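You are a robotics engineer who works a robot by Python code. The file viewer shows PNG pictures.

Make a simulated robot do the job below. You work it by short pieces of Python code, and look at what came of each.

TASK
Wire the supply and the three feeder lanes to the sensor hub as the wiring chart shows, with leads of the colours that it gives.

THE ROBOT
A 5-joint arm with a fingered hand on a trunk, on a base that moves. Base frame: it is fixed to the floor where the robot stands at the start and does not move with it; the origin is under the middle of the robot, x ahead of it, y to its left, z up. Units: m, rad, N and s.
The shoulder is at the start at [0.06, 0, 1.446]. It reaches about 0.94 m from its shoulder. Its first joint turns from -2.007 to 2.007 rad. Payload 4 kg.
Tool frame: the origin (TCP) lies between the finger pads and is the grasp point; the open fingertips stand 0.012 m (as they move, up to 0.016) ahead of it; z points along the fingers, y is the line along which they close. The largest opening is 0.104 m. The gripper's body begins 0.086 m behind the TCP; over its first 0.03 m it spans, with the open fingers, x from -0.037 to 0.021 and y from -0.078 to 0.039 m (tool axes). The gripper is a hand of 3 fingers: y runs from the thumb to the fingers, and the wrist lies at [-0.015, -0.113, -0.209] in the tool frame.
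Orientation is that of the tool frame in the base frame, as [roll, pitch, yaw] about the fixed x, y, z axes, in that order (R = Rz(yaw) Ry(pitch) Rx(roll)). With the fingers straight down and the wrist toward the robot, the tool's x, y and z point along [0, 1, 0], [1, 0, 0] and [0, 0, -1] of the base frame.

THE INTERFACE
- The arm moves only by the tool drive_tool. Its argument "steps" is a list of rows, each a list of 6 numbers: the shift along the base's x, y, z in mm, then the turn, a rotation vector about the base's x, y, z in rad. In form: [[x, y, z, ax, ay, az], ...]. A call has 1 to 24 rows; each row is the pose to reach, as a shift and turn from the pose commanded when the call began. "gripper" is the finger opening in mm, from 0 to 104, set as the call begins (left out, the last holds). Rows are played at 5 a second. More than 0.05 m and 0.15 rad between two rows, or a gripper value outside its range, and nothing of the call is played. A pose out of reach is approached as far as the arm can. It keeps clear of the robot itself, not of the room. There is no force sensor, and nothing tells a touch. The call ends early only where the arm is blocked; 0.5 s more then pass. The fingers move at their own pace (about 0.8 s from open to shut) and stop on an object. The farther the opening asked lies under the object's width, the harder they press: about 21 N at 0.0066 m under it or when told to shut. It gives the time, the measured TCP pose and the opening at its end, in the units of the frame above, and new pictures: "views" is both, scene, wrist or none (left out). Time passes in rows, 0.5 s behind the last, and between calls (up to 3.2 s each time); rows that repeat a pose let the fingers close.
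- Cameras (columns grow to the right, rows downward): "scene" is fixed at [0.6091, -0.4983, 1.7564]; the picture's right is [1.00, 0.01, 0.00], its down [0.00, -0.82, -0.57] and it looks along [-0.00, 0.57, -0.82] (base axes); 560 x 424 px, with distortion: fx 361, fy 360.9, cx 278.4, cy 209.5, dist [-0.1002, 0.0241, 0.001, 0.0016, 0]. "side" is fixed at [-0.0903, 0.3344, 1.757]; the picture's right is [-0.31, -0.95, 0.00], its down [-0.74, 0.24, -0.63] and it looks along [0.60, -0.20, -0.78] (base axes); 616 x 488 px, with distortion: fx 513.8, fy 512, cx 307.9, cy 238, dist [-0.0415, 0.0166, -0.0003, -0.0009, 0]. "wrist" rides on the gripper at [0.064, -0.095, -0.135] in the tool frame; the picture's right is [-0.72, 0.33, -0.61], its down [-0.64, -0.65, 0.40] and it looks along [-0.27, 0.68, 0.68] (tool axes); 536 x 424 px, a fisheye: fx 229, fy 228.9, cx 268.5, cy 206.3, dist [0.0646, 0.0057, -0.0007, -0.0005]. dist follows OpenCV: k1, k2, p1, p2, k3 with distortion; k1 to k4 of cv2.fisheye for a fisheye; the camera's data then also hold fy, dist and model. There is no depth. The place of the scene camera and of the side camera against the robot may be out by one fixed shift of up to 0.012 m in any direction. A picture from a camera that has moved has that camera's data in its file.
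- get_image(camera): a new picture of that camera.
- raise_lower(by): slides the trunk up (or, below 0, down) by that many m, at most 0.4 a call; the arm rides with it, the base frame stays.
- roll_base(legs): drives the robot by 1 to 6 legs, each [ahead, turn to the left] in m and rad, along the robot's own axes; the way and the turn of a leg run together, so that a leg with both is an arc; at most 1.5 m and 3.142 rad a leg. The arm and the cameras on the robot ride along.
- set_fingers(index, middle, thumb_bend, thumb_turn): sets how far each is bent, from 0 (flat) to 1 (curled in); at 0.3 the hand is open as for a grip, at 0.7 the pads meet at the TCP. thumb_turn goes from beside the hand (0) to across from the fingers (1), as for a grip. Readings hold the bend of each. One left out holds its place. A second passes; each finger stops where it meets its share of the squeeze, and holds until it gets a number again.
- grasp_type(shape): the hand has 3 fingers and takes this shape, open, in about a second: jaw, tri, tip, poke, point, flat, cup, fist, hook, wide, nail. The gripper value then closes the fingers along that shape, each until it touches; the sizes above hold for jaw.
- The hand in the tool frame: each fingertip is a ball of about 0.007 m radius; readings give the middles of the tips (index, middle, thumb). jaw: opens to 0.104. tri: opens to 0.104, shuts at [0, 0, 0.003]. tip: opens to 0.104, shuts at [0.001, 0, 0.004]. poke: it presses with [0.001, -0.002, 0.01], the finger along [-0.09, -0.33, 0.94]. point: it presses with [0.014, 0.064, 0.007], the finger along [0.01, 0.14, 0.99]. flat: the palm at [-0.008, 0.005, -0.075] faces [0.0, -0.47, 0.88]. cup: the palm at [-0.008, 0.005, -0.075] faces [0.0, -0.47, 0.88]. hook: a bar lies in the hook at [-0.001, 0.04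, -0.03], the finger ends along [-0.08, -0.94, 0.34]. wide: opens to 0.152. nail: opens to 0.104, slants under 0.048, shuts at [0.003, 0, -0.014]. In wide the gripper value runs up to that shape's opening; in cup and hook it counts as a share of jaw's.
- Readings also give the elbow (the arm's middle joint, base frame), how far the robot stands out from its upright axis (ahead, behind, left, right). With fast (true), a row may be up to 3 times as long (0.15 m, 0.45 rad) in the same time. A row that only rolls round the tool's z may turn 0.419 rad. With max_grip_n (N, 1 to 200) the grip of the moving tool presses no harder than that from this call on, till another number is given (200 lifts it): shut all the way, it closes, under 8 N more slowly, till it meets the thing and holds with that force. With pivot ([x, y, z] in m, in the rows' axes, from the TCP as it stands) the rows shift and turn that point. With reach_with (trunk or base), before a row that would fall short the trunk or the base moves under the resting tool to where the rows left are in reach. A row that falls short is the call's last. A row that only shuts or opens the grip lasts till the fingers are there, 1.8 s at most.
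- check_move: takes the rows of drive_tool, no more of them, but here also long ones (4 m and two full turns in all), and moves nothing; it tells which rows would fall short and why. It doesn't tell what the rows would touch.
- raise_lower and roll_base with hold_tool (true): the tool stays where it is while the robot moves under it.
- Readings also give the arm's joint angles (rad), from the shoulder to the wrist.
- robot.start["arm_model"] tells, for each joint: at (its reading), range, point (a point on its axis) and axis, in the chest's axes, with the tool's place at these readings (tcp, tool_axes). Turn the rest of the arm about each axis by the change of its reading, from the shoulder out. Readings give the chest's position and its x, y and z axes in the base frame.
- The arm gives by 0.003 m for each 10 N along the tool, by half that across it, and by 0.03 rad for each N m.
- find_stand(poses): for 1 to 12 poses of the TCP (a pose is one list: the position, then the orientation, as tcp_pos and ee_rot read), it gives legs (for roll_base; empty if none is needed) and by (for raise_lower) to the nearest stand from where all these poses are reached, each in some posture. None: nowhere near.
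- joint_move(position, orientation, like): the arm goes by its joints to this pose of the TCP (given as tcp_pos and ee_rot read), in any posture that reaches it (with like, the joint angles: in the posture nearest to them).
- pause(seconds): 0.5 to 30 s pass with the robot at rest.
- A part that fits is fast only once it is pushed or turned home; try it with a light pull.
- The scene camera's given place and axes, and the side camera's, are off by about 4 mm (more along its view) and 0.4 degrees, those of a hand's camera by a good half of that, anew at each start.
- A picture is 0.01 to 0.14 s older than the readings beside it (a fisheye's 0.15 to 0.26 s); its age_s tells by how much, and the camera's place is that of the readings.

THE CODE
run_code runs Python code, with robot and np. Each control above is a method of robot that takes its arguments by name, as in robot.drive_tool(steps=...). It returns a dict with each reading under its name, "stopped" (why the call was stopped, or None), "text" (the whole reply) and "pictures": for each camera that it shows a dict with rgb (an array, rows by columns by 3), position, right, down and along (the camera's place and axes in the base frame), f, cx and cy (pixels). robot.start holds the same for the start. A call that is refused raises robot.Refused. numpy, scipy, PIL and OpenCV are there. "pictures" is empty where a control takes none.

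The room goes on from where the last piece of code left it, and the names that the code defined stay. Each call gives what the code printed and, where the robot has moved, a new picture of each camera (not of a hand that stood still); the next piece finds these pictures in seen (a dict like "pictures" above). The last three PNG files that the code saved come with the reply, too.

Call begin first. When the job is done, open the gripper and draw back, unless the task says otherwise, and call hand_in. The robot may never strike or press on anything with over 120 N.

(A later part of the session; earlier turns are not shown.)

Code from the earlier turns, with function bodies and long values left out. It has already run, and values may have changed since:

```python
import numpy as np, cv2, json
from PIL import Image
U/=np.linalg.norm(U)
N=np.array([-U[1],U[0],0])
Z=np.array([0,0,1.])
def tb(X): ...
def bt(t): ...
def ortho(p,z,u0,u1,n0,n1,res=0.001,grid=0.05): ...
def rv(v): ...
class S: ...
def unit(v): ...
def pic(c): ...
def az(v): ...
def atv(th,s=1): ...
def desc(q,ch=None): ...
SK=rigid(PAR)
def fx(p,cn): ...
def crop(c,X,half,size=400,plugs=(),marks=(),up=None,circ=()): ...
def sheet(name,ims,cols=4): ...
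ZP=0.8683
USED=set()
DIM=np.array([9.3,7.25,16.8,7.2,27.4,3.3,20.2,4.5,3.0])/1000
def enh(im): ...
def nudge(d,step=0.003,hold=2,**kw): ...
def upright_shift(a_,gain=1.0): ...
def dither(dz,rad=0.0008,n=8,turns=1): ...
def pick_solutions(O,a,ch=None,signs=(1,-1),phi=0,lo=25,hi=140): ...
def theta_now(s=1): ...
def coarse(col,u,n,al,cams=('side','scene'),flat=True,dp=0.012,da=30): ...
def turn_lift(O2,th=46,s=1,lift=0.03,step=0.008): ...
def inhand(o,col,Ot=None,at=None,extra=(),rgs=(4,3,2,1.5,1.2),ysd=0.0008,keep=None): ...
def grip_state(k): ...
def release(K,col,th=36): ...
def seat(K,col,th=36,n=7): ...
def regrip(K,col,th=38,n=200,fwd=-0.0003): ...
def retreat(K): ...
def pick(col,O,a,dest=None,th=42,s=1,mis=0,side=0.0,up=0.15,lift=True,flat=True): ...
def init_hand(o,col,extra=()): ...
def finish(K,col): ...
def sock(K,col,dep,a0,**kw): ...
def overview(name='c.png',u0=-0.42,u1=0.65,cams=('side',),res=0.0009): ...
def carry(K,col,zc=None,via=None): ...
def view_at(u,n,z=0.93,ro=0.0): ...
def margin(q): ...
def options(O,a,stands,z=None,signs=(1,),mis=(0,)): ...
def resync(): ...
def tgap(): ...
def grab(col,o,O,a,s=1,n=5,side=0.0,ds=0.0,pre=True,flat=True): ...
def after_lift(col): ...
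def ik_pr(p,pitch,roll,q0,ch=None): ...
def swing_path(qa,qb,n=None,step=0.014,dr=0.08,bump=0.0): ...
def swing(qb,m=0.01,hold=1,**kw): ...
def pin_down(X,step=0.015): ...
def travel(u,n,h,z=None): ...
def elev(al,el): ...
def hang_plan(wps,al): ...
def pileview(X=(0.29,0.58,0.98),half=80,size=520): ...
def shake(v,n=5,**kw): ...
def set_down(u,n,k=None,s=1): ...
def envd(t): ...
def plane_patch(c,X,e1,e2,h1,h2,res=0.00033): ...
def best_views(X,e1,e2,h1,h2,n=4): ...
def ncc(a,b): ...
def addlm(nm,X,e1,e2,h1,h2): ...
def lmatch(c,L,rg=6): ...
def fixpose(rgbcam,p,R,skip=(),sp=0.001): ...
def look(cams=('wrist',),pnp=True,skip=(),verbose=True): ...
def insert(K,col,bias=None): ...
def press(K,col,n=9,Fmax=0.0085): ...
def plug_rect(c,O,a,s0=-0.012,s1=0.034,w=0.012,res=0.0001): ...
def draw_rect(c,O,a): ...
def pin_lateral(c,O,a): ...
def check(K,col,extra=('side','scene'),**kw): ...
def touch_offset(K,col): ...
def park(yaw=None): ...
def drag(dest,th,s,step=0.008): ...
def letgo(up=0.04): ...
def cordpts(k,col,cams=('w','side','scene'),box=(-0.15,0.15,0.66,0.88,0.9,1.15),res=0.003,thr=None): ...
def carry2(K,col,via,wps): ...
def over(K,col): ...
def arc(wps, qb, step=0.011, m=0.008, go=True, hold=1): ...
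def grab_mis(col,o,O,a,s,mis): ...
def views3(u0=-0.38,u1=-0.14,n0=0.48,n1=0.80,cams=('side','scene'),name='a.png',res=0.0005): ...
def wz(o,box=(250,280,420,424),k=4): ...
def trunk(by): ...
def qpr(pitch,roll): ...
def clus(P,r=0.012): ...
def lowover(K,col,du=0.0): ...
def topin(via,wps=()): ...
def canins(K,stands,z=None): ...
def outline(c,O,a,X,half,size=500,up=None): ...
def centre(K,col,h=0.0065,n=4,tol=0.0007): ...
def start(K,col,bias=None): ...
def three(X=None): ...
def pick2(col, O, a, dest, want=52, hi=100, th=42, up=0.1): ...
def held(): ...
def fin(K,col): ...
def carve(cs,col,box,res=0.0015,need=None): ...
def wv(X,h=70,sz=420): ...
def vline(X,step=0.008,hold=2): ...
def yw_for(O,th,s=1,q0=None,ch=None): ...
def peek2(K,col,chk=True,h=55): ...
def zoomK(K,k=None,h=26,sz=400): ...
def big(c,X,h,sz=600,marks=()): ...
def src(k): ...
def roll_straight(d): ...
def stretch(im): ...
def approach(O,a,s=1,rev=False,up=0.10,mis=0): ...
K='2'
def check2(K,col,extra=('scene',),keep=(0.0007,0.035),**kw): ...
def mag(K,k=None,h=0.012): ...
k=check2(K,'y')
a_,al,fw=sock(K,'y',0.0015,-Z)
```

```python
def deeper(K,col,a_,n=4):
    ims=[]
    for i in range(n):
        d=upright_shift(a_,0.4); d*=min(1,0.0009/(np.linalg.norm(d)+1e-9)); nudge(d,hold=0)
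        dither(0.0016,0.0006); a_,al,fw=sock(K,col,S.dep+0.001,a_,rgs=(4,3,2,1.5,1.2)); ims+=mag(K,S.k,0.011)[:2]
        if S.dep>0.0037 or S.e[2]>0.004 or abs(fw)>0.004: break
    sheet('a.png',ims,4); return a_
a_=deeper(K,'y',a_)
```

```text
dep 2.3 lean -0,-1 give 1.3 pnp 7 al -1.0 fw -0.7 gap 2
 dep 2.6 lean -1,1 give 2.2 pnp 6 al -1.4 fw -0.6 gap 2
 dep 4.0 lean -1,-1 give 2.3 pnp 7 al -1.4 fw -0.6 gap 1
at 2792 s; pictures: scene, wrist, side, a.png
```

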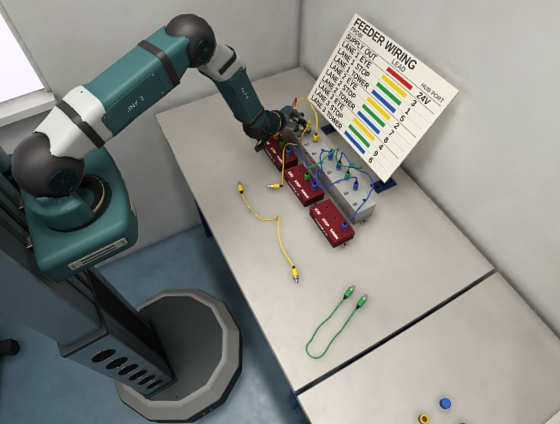

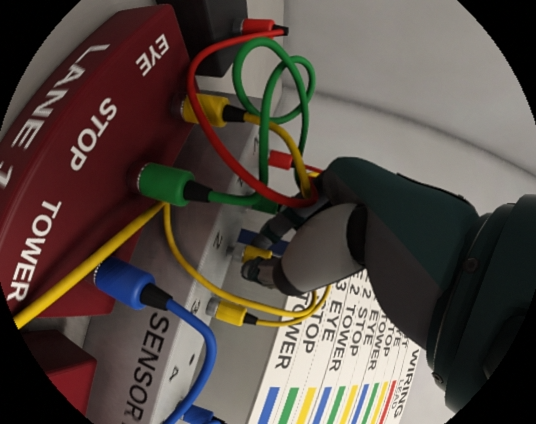

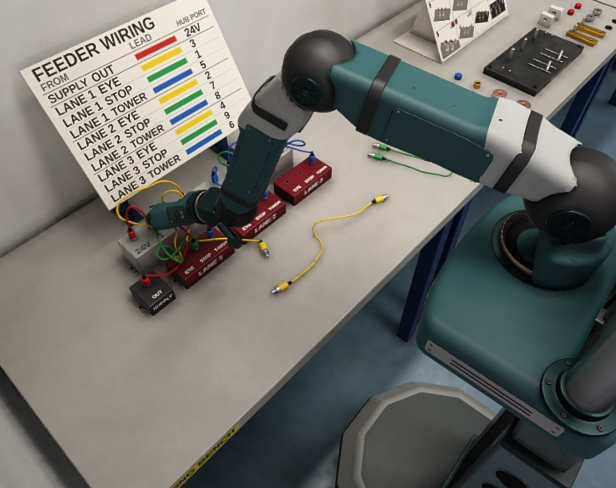

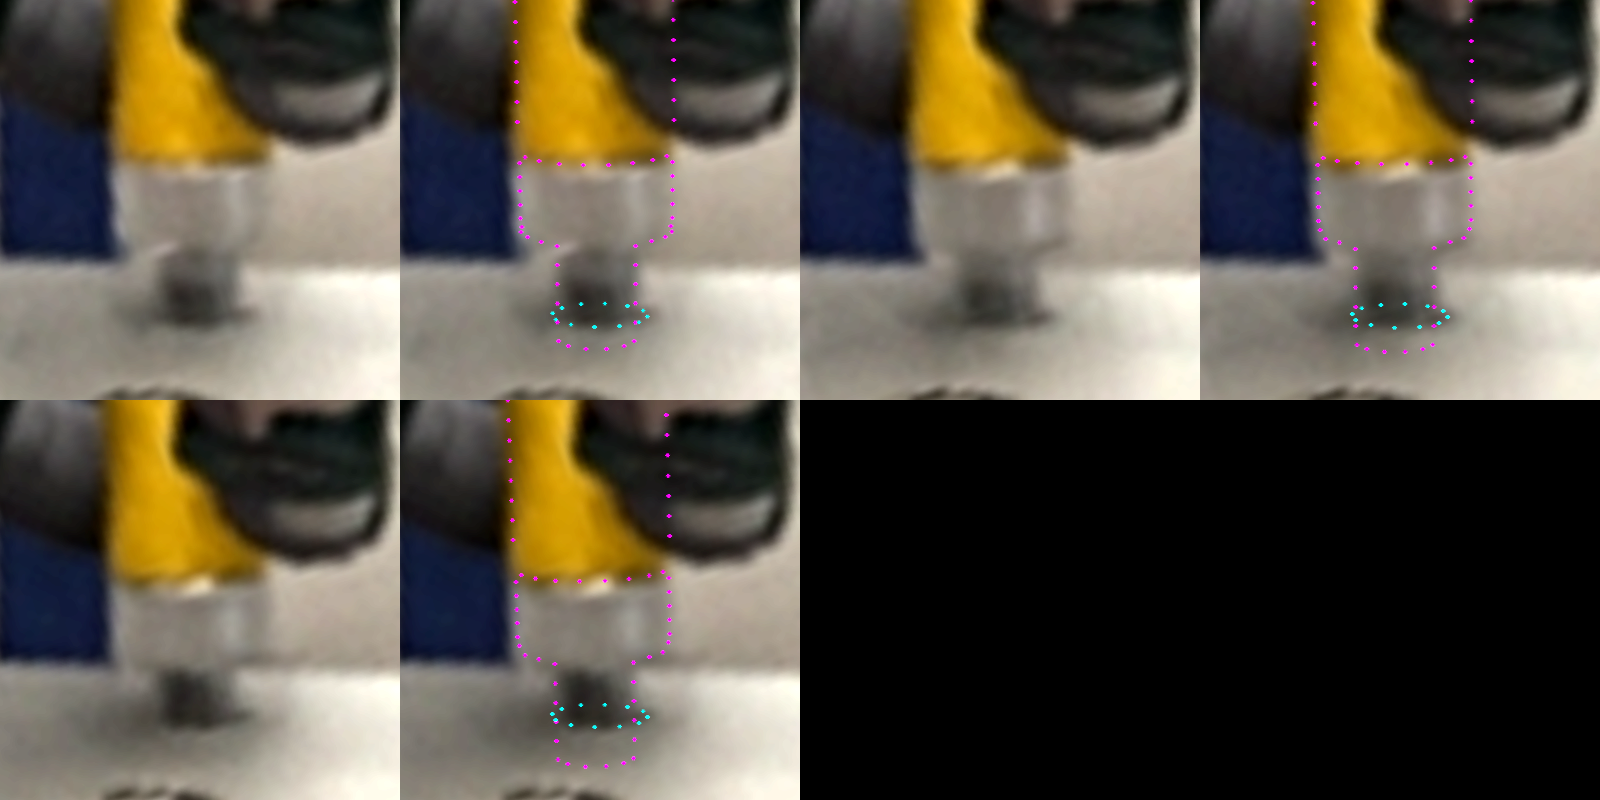

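```python
S.loaded=False; S.ims=[]; release(K,'y'); sheet('a.png',three((0.0,0.76,0.99)),3); sheet('b.png',S.ims,6)
```

```text
 dep 2.8 lean -1,-5 give -0.3 pnp 8 al 16.9 fw -3.5 gap 25
at 2797 s; pictures: scene, wrist, side, a.png, b.png
```

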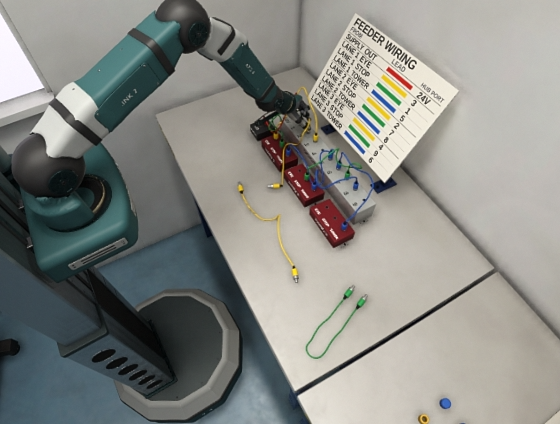

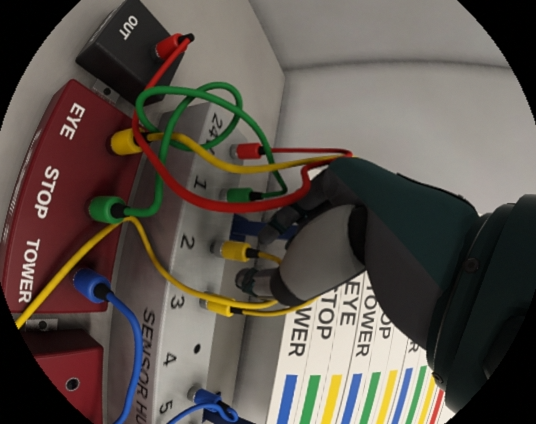

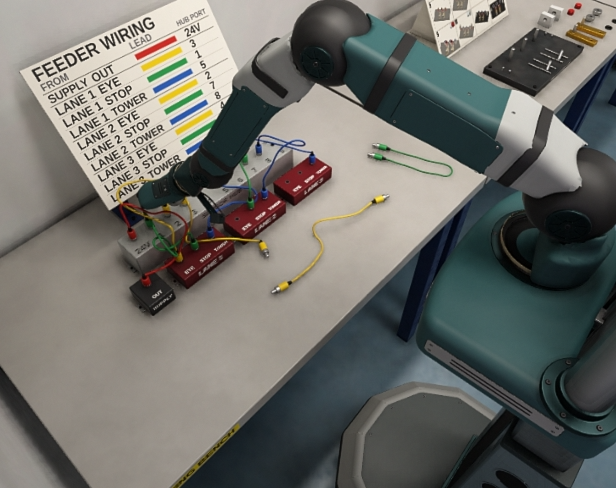

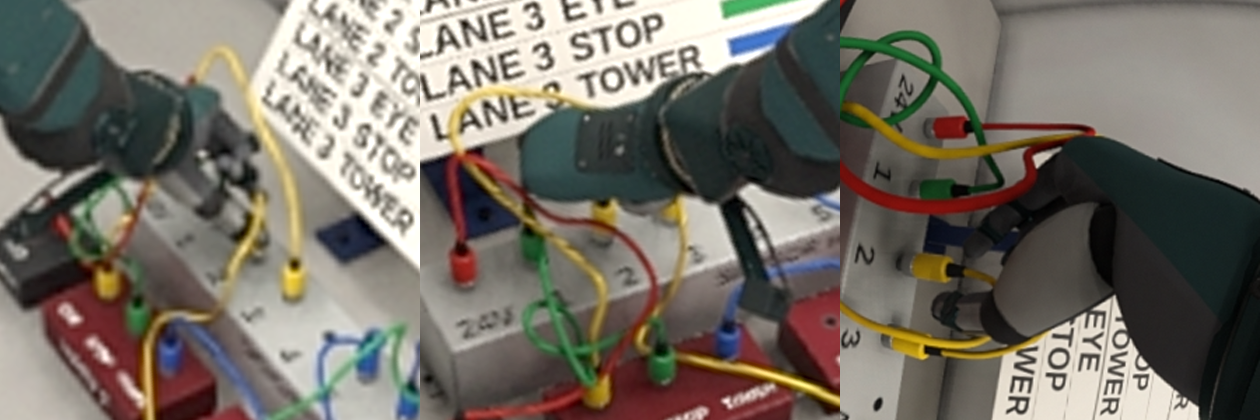

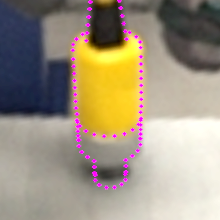

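```python
S.ims=[]
try:
    regrip(K,'y'); press(K,'y'); release(K,'y')
finally:
    ims=S.ims if len(S.ims)<=6 else [S.ims[i] for i in np.linspace(0,len(S.ims)-1,6).round().astype(int)]
    sheet('b.png',ims+[enh(crop(S.k['w'],SK[K]+Z*0.012,24,220,up=Z))],7)
sheet('a.png',three((0.0,0.76,0.99)),3)
```

```text
dep 3.7 lean -0,-2 give 0.2 pnp 8 al 4.4 fw -0.7 gap 26
shut gap 0.0076
 dep 3.1 lean 0,-3 give -0.7 pnp 8 al 2.3 fw 0.0 gap 8
 dep 3.5 lean 0,-1 give 0.7 pnp 8 al 2.1 fw 0.3 gap 8
 dep 2.2 lean 1,-5 give 2.4 pnp 8 al 0.6 fw -1.7 gap 8
 dep 3.4 lean -0,-0 give 3.2 pnp 8 al 0.8 fw -1.6 gap 8
 dep 4.5 lean -1,3 give 4.5 pnp 8 al 1.2 fw -0.0 gap 8
 dep 5.0 lean -1,2 give 5.6 pnp 8 al 0.8 fw 0.0 gap 8
 dep 5.4 lean -1,1 give 6.7 pnp 8 al 1.2 fw 0.1 gap 8
 dep 9.0 lean -1,-1 give 4.9 pnp 8 al 0.7 fw 0.6 gap 8
 dep 9.5 lean -1,0 give 6.6 pnp 8 al 0.9 fw 0.8 gap 8
 dep 9.1 lean -1,-2 give -0.8 pnp 9 al 21.8 fw -2.3 gap 26
at 2829 s; pictures: scene, wrist, side, b.png, a.png
```

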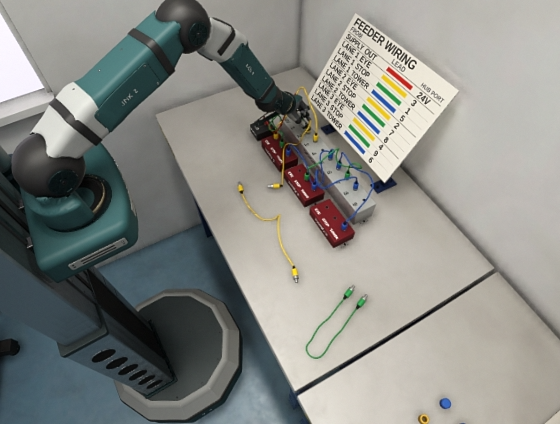

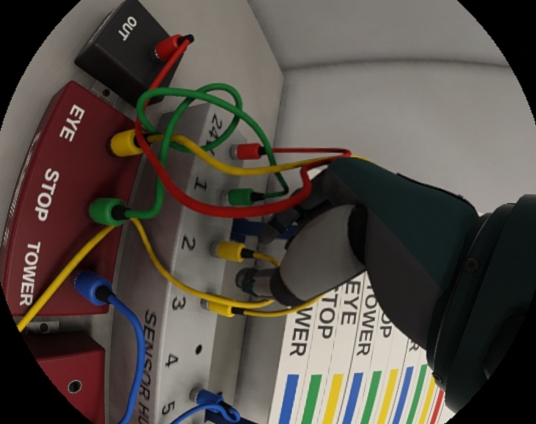

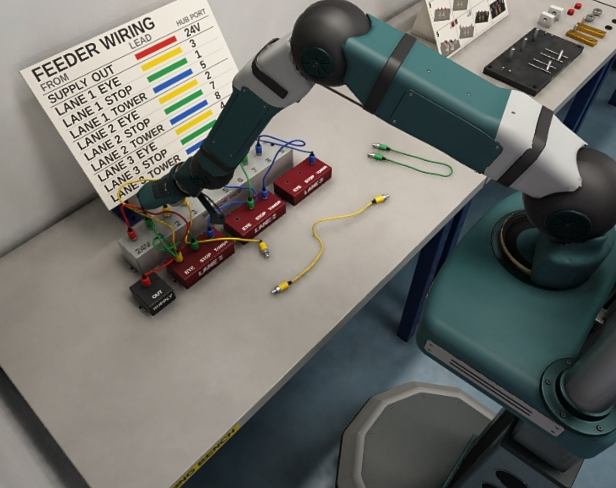

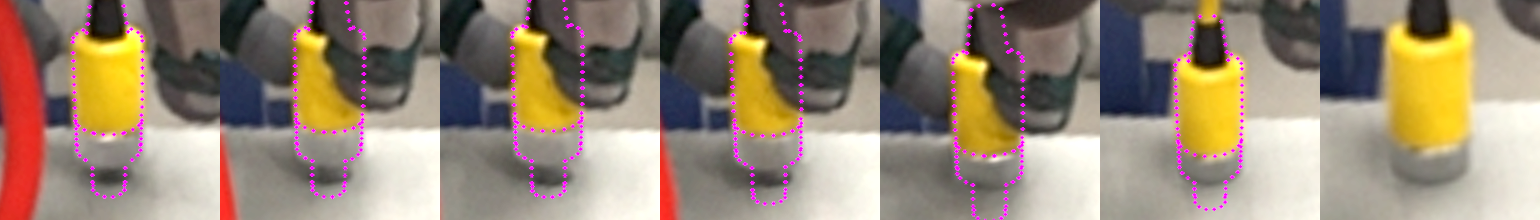

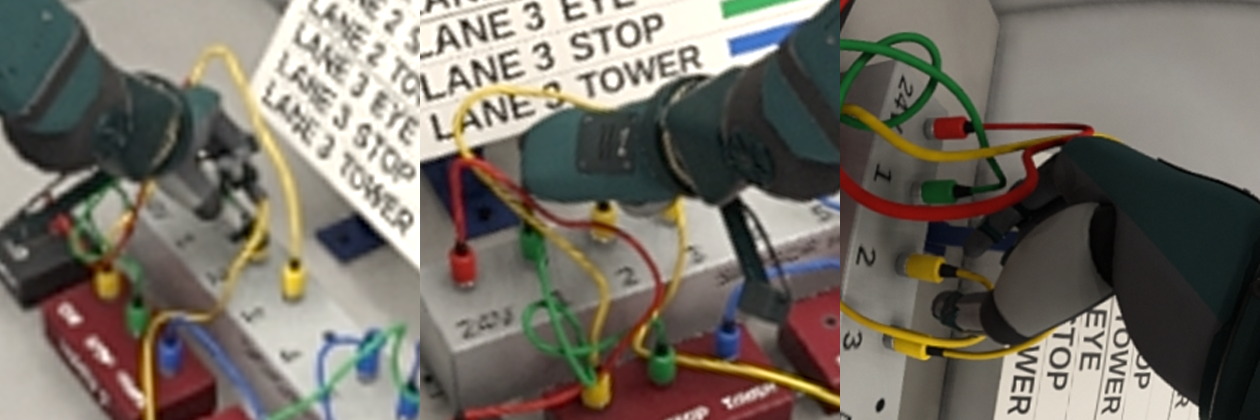

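```python
S.ims=[]
try:
    regrip(K,'y'); press(K,'y'); release(K,'y')
finally:
    ims=S.ims if len(S.ims)<=6 else [S.ims[i] for i in np.linspace(0,len(S.ims)-1,6).round().astype(int)]
    sheet('b.png',ims+[enh(crop(S.k['w'],SK[K]+Z*0.012,24,220,up=Z))],7)
sheet('a.png',[stretch(crop(S.k['w'],SK[k_]+Z*0.012,22,400,up=Z,circ=[(SK[k_],0.0073)])) for k_ in ('24V','1','2','3')],4)
```

```text
dep 9.5 lean 0,1 give -0.4 pnp 7 al 2.8 fw 0.8 gap 24
 dep 9.6 lean 0,1 give -0.1 pnp 7 al 2.5 fw -0.7 gap 26
shut gap 0.0064
 dep 9.2 lean 1,-2 give 0.0 pnp 8 al 2.6 fw -1.6 gap 6
 dep 9.3 lean -0,-1 give 1.4 pnp 7 al 2.1 fw -1.7 gap 7
 dep 9.3 lean -0,-1 give 3.1 pnp 8 al 1.7 fw -1.9 gap 7
 dep 7.8 lean 1,-7 give 4.7 pnp 8 al -0.5 fw -3.6 gap 7
 dep 8.3 lean 1,-3 give 5.3 pnp 8 al 0.6 fw -3.9 gap 7
 dep 8.2 lean 1,-3 give 6.7 pnp 7 al -1.0 fw -3.9 gap 7
 dep 8.2 lean 0,-1 give 8.1 pnp 7 al -1.2 fw -4.5 gap 7
 dep 8.0 lean 0,-1 give 8.8 pnp 7 al -1.3 fw -4.3 gap 7
 dep 8.8 lean -1,-2 give -1.1 pnp 8 al 22.3 fw -1.6 gap 25
at 2861 s; pictures: scene, wrist, side, b.png, a.png
```

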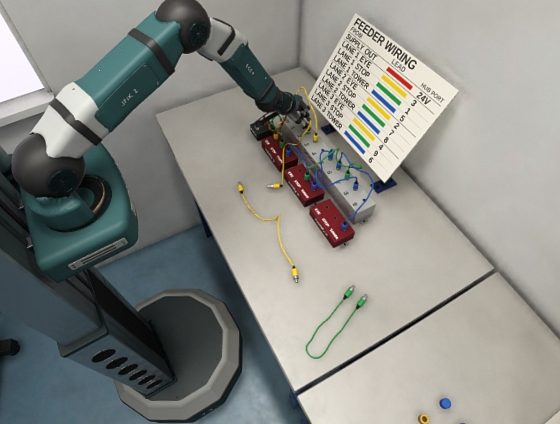

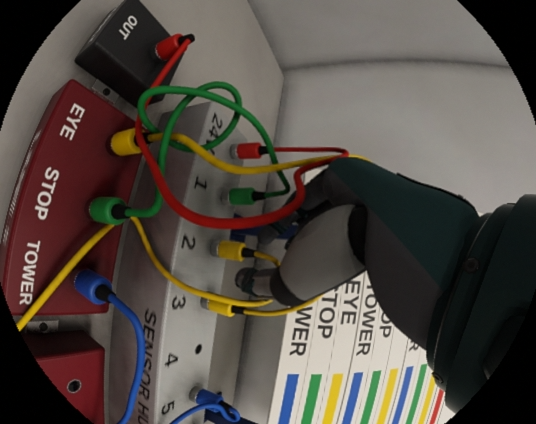

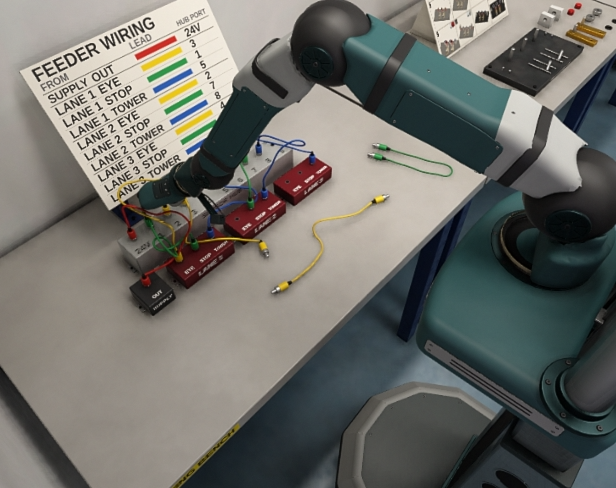

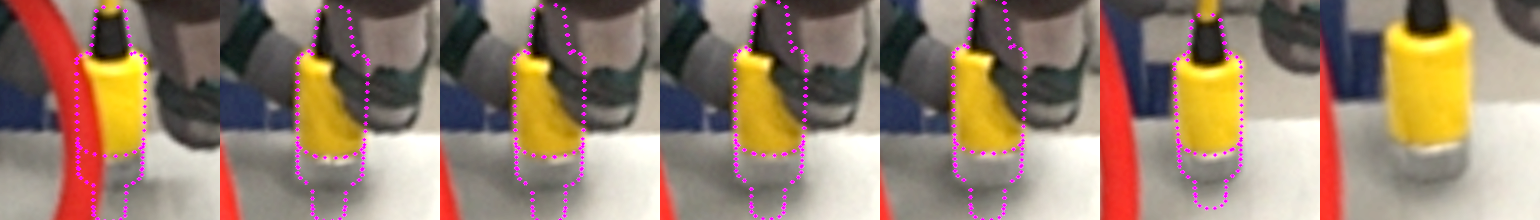

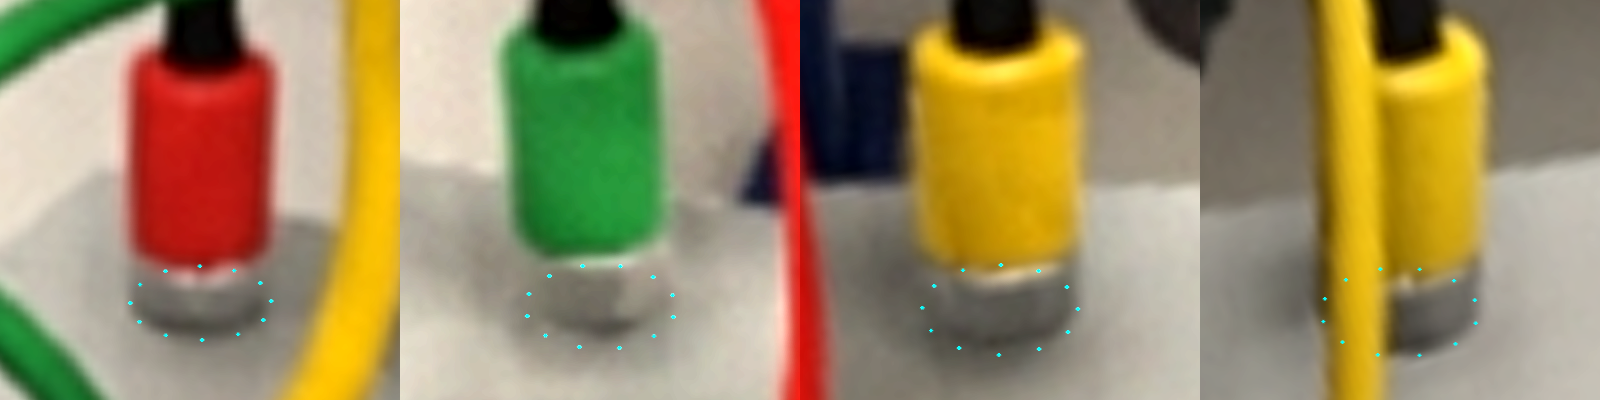

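```python
USED.add('2'); nudge(Z*0.003-S.Rc[:,2]*0.02-unit(S.Rc[:,2]*[1,1,0])*0.012,step=0.007,hold=0); nudge(-N*0.04+U*0.015+Z*0.005,step=0.008,hold=2)
a1=three((0.0,0.76,0.99)); k1=look(('wrist','side','scene'))
nudge(-N*0.05+U*0.03+Z*0.005,step=0.008,hold=2); S.K=None; k2=look(('wrist','side','scene'))
sheet('a.png',a1+three((0.0,0.74,0.99)),3)
sheet('b.png',[stretch(crop(k['w'],SK[k_]+Z*0.012,20,380,up=Z,circ=[(SK[k_],0.0073)])) for k in (k1,k2) for k_ in ('24V','1','2','3')],4)
```

```text
pnp 15 bad [] true-cmd [ 0.1  0.5 -0.1]
pnp 22 bad ['t3'] true-cmd [ 0.9  0.9 -0.5]
at 2869 s; pictures: scene, wrist, side, a.png, b.png
```

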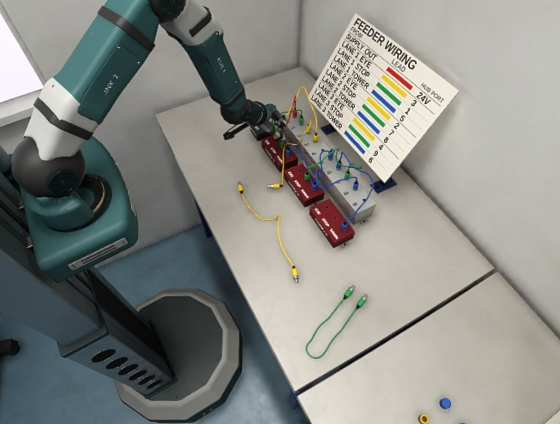

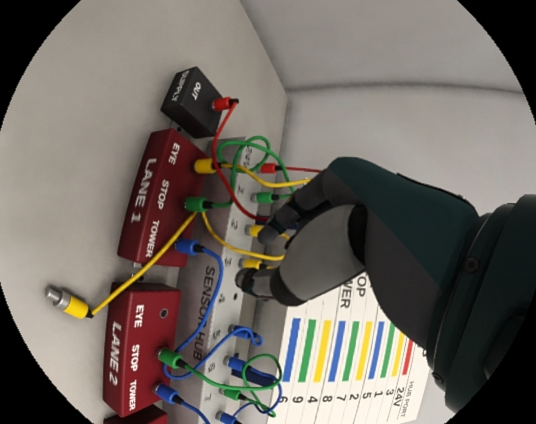

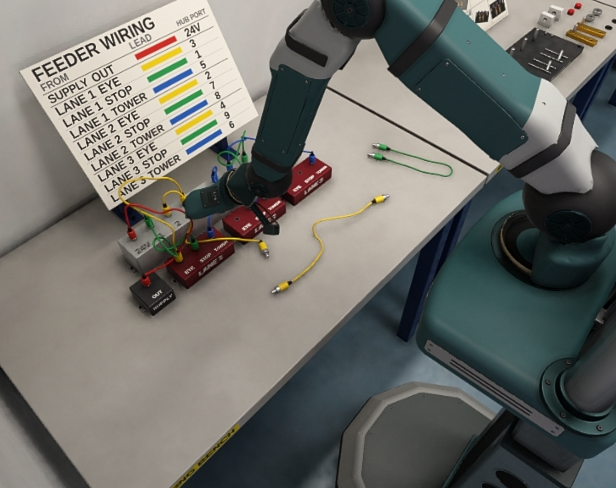

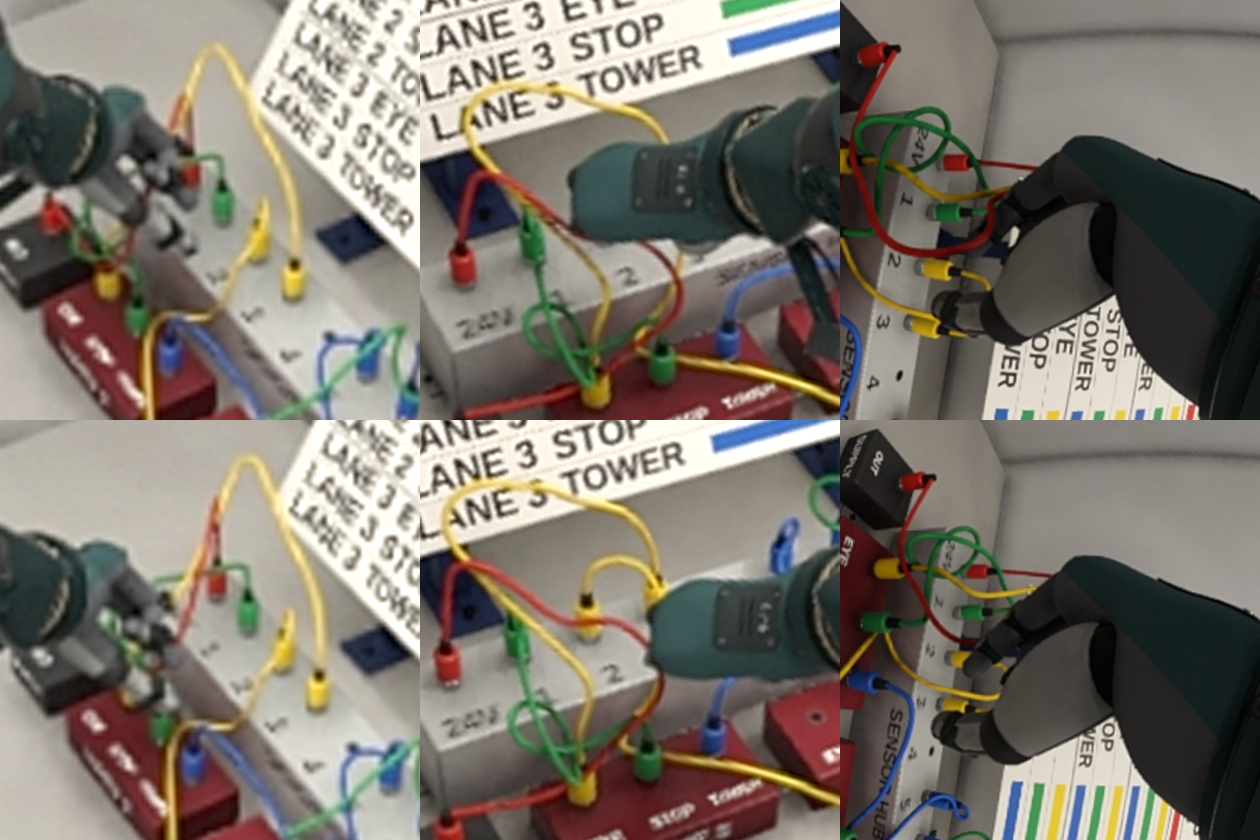

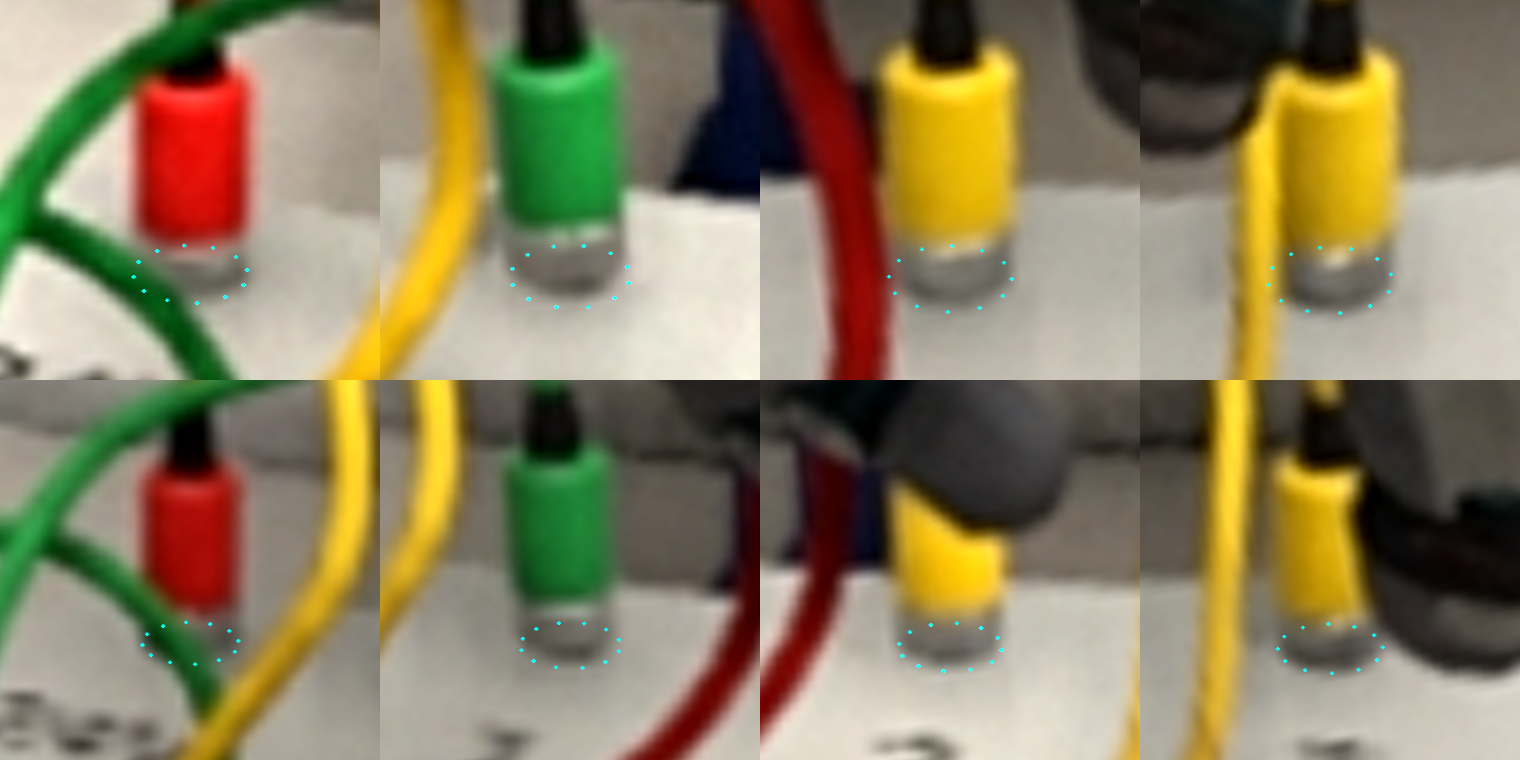

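```python
nudge(-N*0.05+U*0.04+Z*0.01,step=0.01,hold=1); k=look(('wrist','side','scene')); S.w=k['w']; a1=three((0.0,0.74,0.99))
nudge(Z*0.05-N*0.02,step=0.02,hold=0); park(0.5); overview(cams=('side','scene'),u0=-0.2); sheet('a.png',a1,3)
```

```text
pnp 19 bad [] true-cmd [0.2 0.7 1.4]
at 2876 s; pictures: scene, wrist, side, c.png, a.png
```

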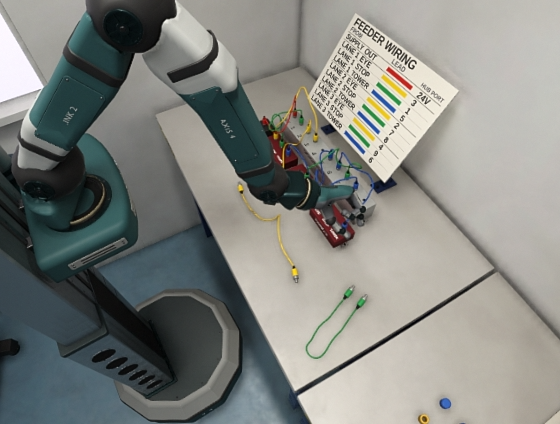

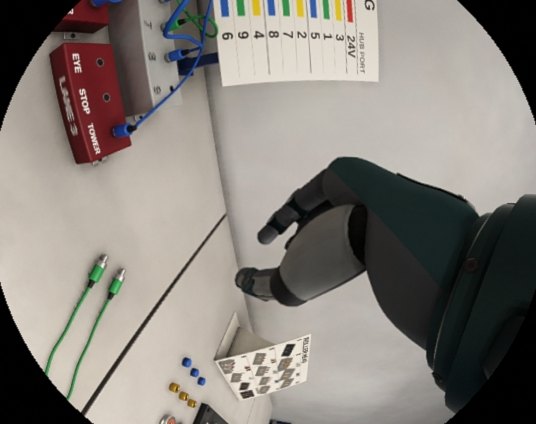

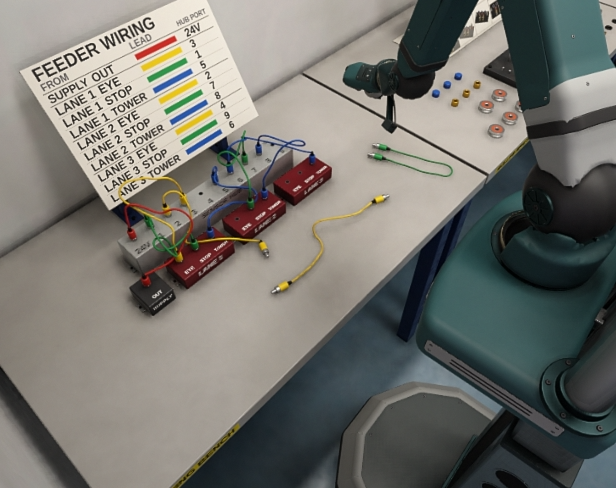

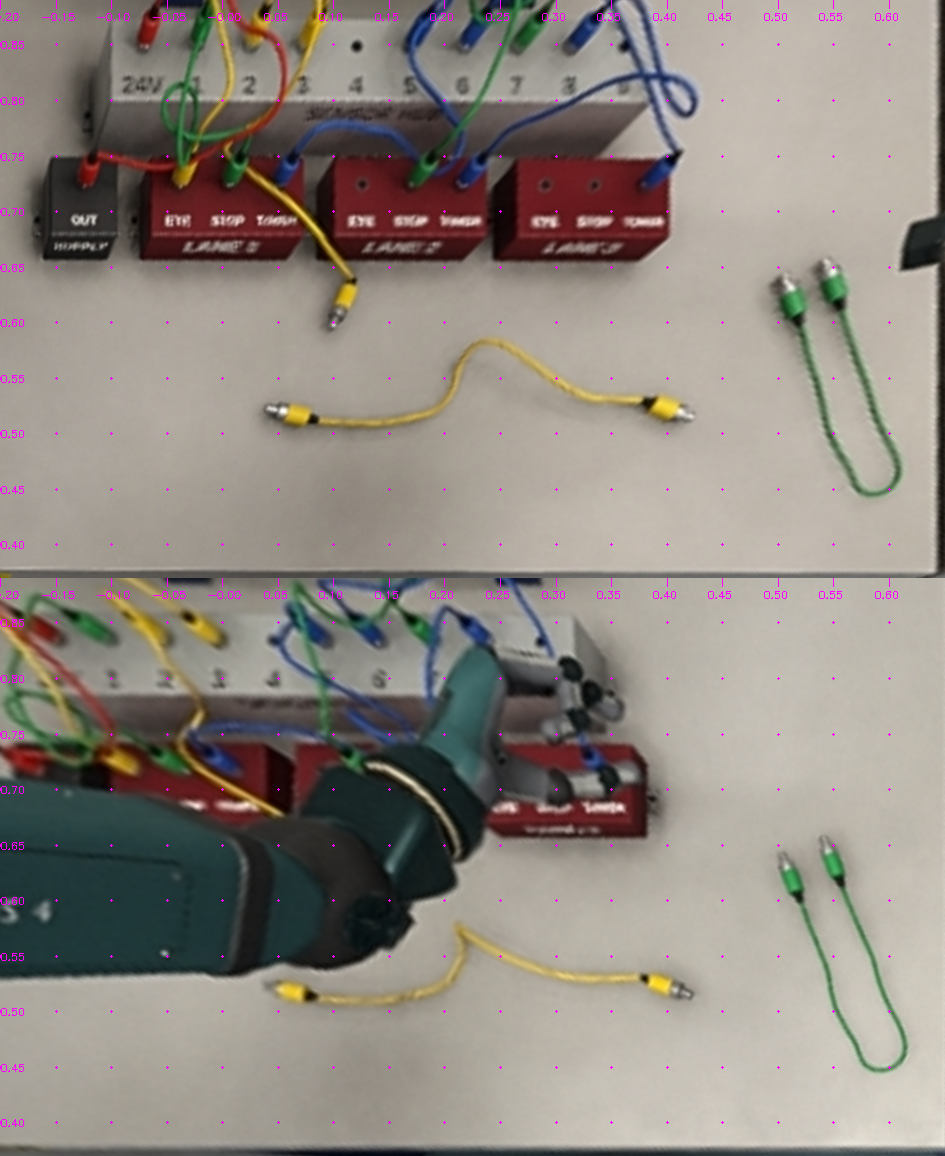

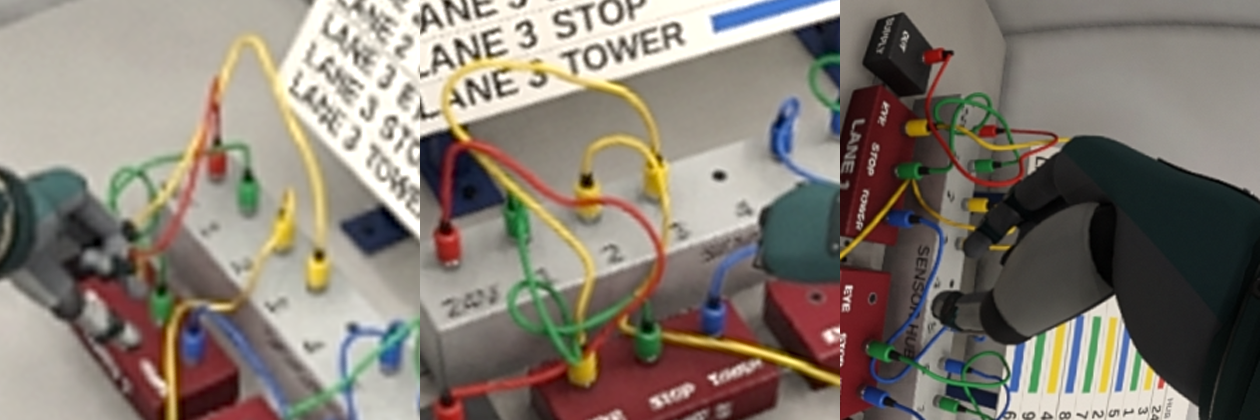

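```python
park(-0.5); S.side=fx(pic('side'),'side'); S.scene=fx(pic('scene'),'scene')
O,a=coarse('y',0.11,0.625,247,cams=('side','scene','w'),flat=False)
P=carve([S.side,S.scene,S.w],'y',(0.0,0.13,0.63,0.76,0.864,0.97),0.002,need=2); print([c for c in clus(P,0.012) if c[1]>20])
Image.fromarray(np.hstack([ortho(c,ZP,0.03,0.19,0.57,0.72,0.0004) for c in (S.w,S.side,S.scene)])).save('a.png')
for m in (-15,-22,-30):
    for s,th,q,yw in pick_solutions(O,rv(Z*np.radians(m))@a,signs=(1,),hi=145): print(m,round(th),desc(q))
```

```text
coarse [0.109  0.621  0.8676] az 244 a_z 0.01 score 13.3 {'rms': 0.27, 'n': [26, 83, 71], 'sd': array([0.18, 0.09, 0.28])}
[([0.011, 0.692, 0.924], 428), ([0.008, 0.709, 0.91], 493), ([0.01, 0.713, 0.923], 33), ([0.002, 0.746, 0.878], 56), ([0.009, 0.751, 0.901], 220), ([0.004, 0.753, 0.866], 23), ([0.018, 0.673, 0.937], 331), ([0.019, 0.705, 0.931], 159), ([0.021, 0.718, 0.89], 351), ([0.021, 0.745, 0.919], 195), ([0.023, 0.654, 0.948], 225), ([0.026, 0.693, 0.909], 374), ([0.027, 0.73, 0.873], 327), ([0.029, 0.638, 0.959], 214), ([0.032, 0.676, 0.921], 213), ([0.029, 0.7, 0.947], 184), ([0.034, 0.703, 0.893], 283), ([0.027, 0.733, 0.933], 119), ([0.031, 0.736, 0.865], 51), ([0.031, 0.677, 0.957], 43), ([0.038, 0.659, 0.932], 237), ([0.04, 0.715, 0.877], 296), ([0.043, 0.643, 0.944], 213), ([0.035, 0.693, 0.96], 45), ([0.044, 0.683, 0.904], 336), ([0.043, 0.631, 0.955], 42), ([0.045, 0.722, 0.866], 103), ([0.05, 0.665, 0.917], 233), ([0.051, 0.695, 0.887], 268), ([0.055, 0.648, 0.928], 215), ([0.058, 0.705, 0.871], 262), ([0.058, 0.634, 0.939], 45), ([0.062, 0.671, 0.9], 441), ([0.066, 0.683, 0.884], 251), ([0.067, 0.653, 0.912], 250), ([0.074, 0.691, 0.87], 240), ([0.072, 0.636, 0.921], 107), ([0.068, 0.669, 0.961], 22), ([0.077, 0.66, 0.893],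 462), ([0.082, 0.671, 0.878], 350), ([0.084, 0.639, 0.905], 271), ([0.087, 0.677, 0.866], 123), ([0.093, 0.652, 0.883], 394), ([0.096, 0.637, 0.893], 148), ([0.099, 0.66, 0.868], 179), ([0.107, 0.646, 0.872], 117), ([0.113, 0.633, 0.868], 120)]
-15 124 q=[-0.16  1.19  2.02 -0.92 -0.84] psi=103 zaz=49 yaz=139 clr=(0.015, 'table', 2)
-22 116 q=[-0.14  1.15  2.   -0.79 -0.68] psi=102 zaz=42 yaz=132 clr=(0.0101, 'lanes', 5)
-30 109 q=[-0.13  1.13  1.98 -0.68 -0.51] psi=101 zaz=34 yaz=124 clr=(0.0054, 'lanes', 5)
at 2880 s; pictures: scene, wrist, side, a.png
```

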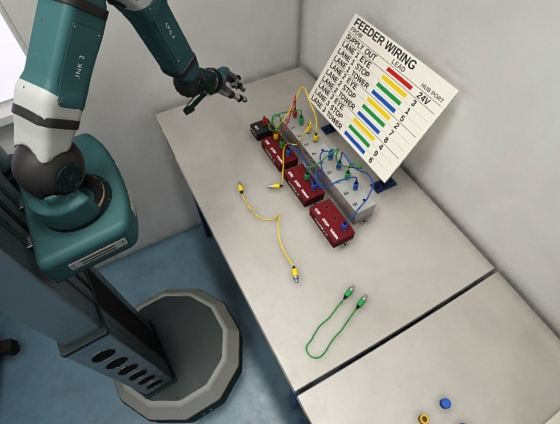

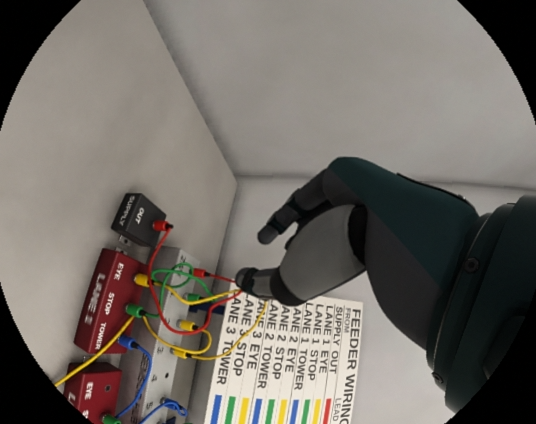

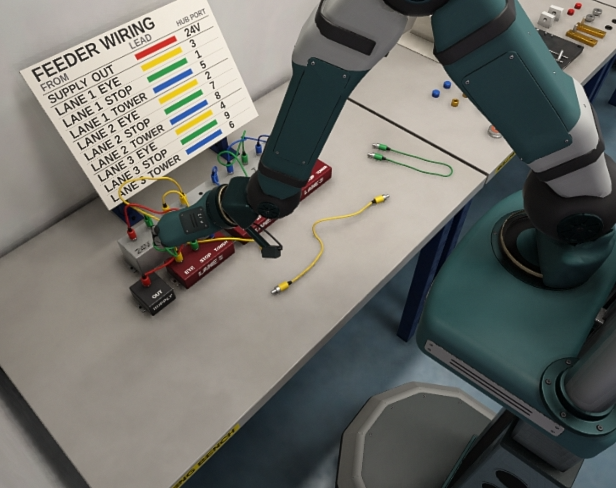

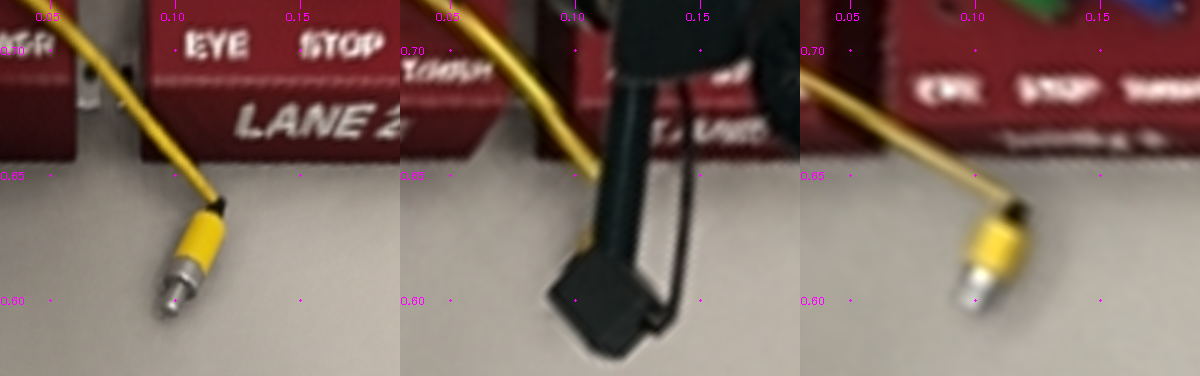

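```python
for d_ in [(0.10,0.585),(0.10,0.595),(0.09,0.595)]:
    for th in (90,65,42):
        yw,a2,q=yw_for(bt([*d_,ZP]),th,1); print(d_,th,round(az(a2)%360),desc(q))
swing(np.array([-0.16,0.7,2.35,-0.7,-0.8]),step=0.025,dr=0.08,m=0.03,hold=0)
ok=pick('y',O,a,mis=-15,lift=False,up=0.07); print(ok,tgap(),theta_now(1))
```

```text
(0.1, 0.585) 90 190 q=[-0.12  1.1   2.06 -0.67  0.  ] psi=100 zaz=111 yaz=100 clr=(0.0193, 'table', 2)
(0.1, 0.585) 65 159 q=[-0.08  1.18  2.11 -0.91  0.66] psi=98 zaz=159 yaz=69 clr=(0.0171, 'table', 2)
(0.1, 0.585) 42 143 q=[-0.07  1.37  2.1  -1.33  1.07] psi=97 zaz=143 yaz=53 clr=(0.0063, 'table', 5)
(0.1, 0.595) 90 190 q=[-0.12  1.1   2.03 -0.64  0.  ] psi=100 zaz=111 yaz=100 clr=(0.0193, 'table', 2)
(0.1, 0.595) 65 159 q=[-0.07  1.18  2.09 -0.89  0.66] psi=98 zaz=159 yaz=69 clr=(0.0171, 'table', 2)
(0.1, 0.595) 42 143 q=[-0.06  1.36  2.07 -1.31  1.07] psi=97 zaz=143 yaz=53 clr=(0.0063, 'table', 5)
(0.09, 0.595) 90 191 q=[-0.14  1.1   2.03 -0.64  0.  ] psi=101 zaz=112 yaz=101 clr=(0.0193, 'table', 2)
(0.09, 0.595) 65 160 q=[-0.09  1.18  2.08 -0.88  0.66] psi=99 zaz=160 yaz=70 clr=(0.0171, 'table', 2)
(0.09, 0.595) 42 144 q=[-0.08  1.36  2.07 -1.3   1.07] psi=98 zaz=144 yaz=54 clr=(0.0063, 'table', 5)
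  sol 124 q=[-0.16  1.19  2.02 -0.92 -0.84] psi=103 zaz=49 yaz=139 clr=(0.015, 'table', 2)
pnp 8 bad [] true-cmd [ 0.6 -0.4 -0.2]
plug [0.1093 0.6205 0.8683] az 245.8 a_z -0.000 score 7.3 {'rms': 0.22, 'n': [61], 'sd': array([0.2, 0.1, 0.1])}
shut gap 0.0058
True 0.010899999999999998 126.1854423013822
at 2892 s; pictures: scene, wrist, side, a.png
```

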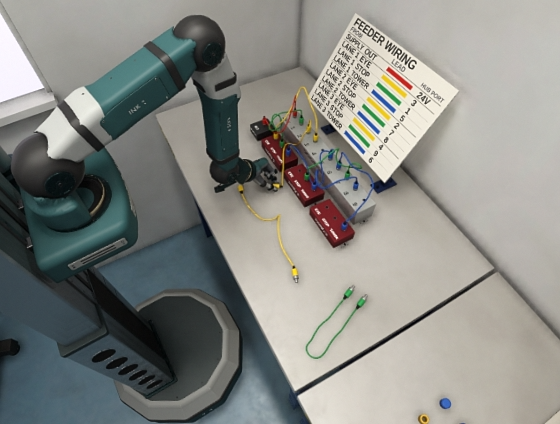

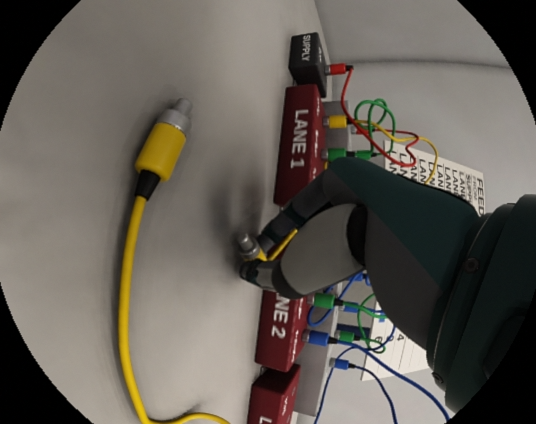

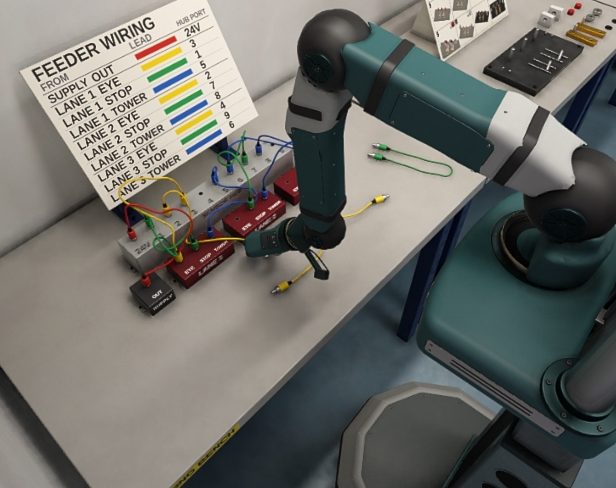

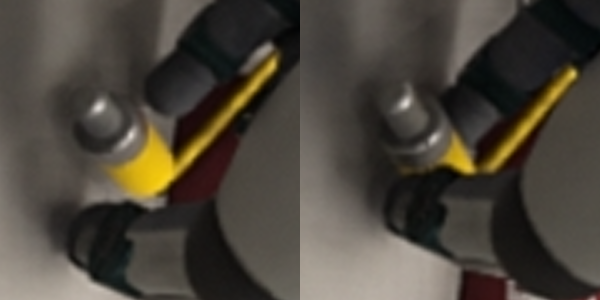

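```python
drag((0.095,0.598),118,1); drag((0.085,0.593),85,1); a1=wv((0.08,0.64,0.89),80)
turn_lift(bt([0.08,0.593,0]),42,1); held(); S.ims=[]; after_lift('y'); sheet('a.png',S.ims,3); sheet('b.png',a1+wv((0.08,0.64,0.90),80),3)
```

```text
lifted gap 0.0031 theta 42
pnp 17 bad ['t2', 't7'] true-cmd [-0.3  0.3  0.3]
inhand O [-1.6 -3.   3.8] th 52.1 ay -6.1 tip [19.9 -6.  20.5] fwd 1.4 gap 0.0031 {'rms': 0.31, 'n': [45, 55, 34], 'sd': array([0.27, 0.2 , 0.37])}
at 2908 s; pictures: scene, wrist, side, a.png, b.png
```

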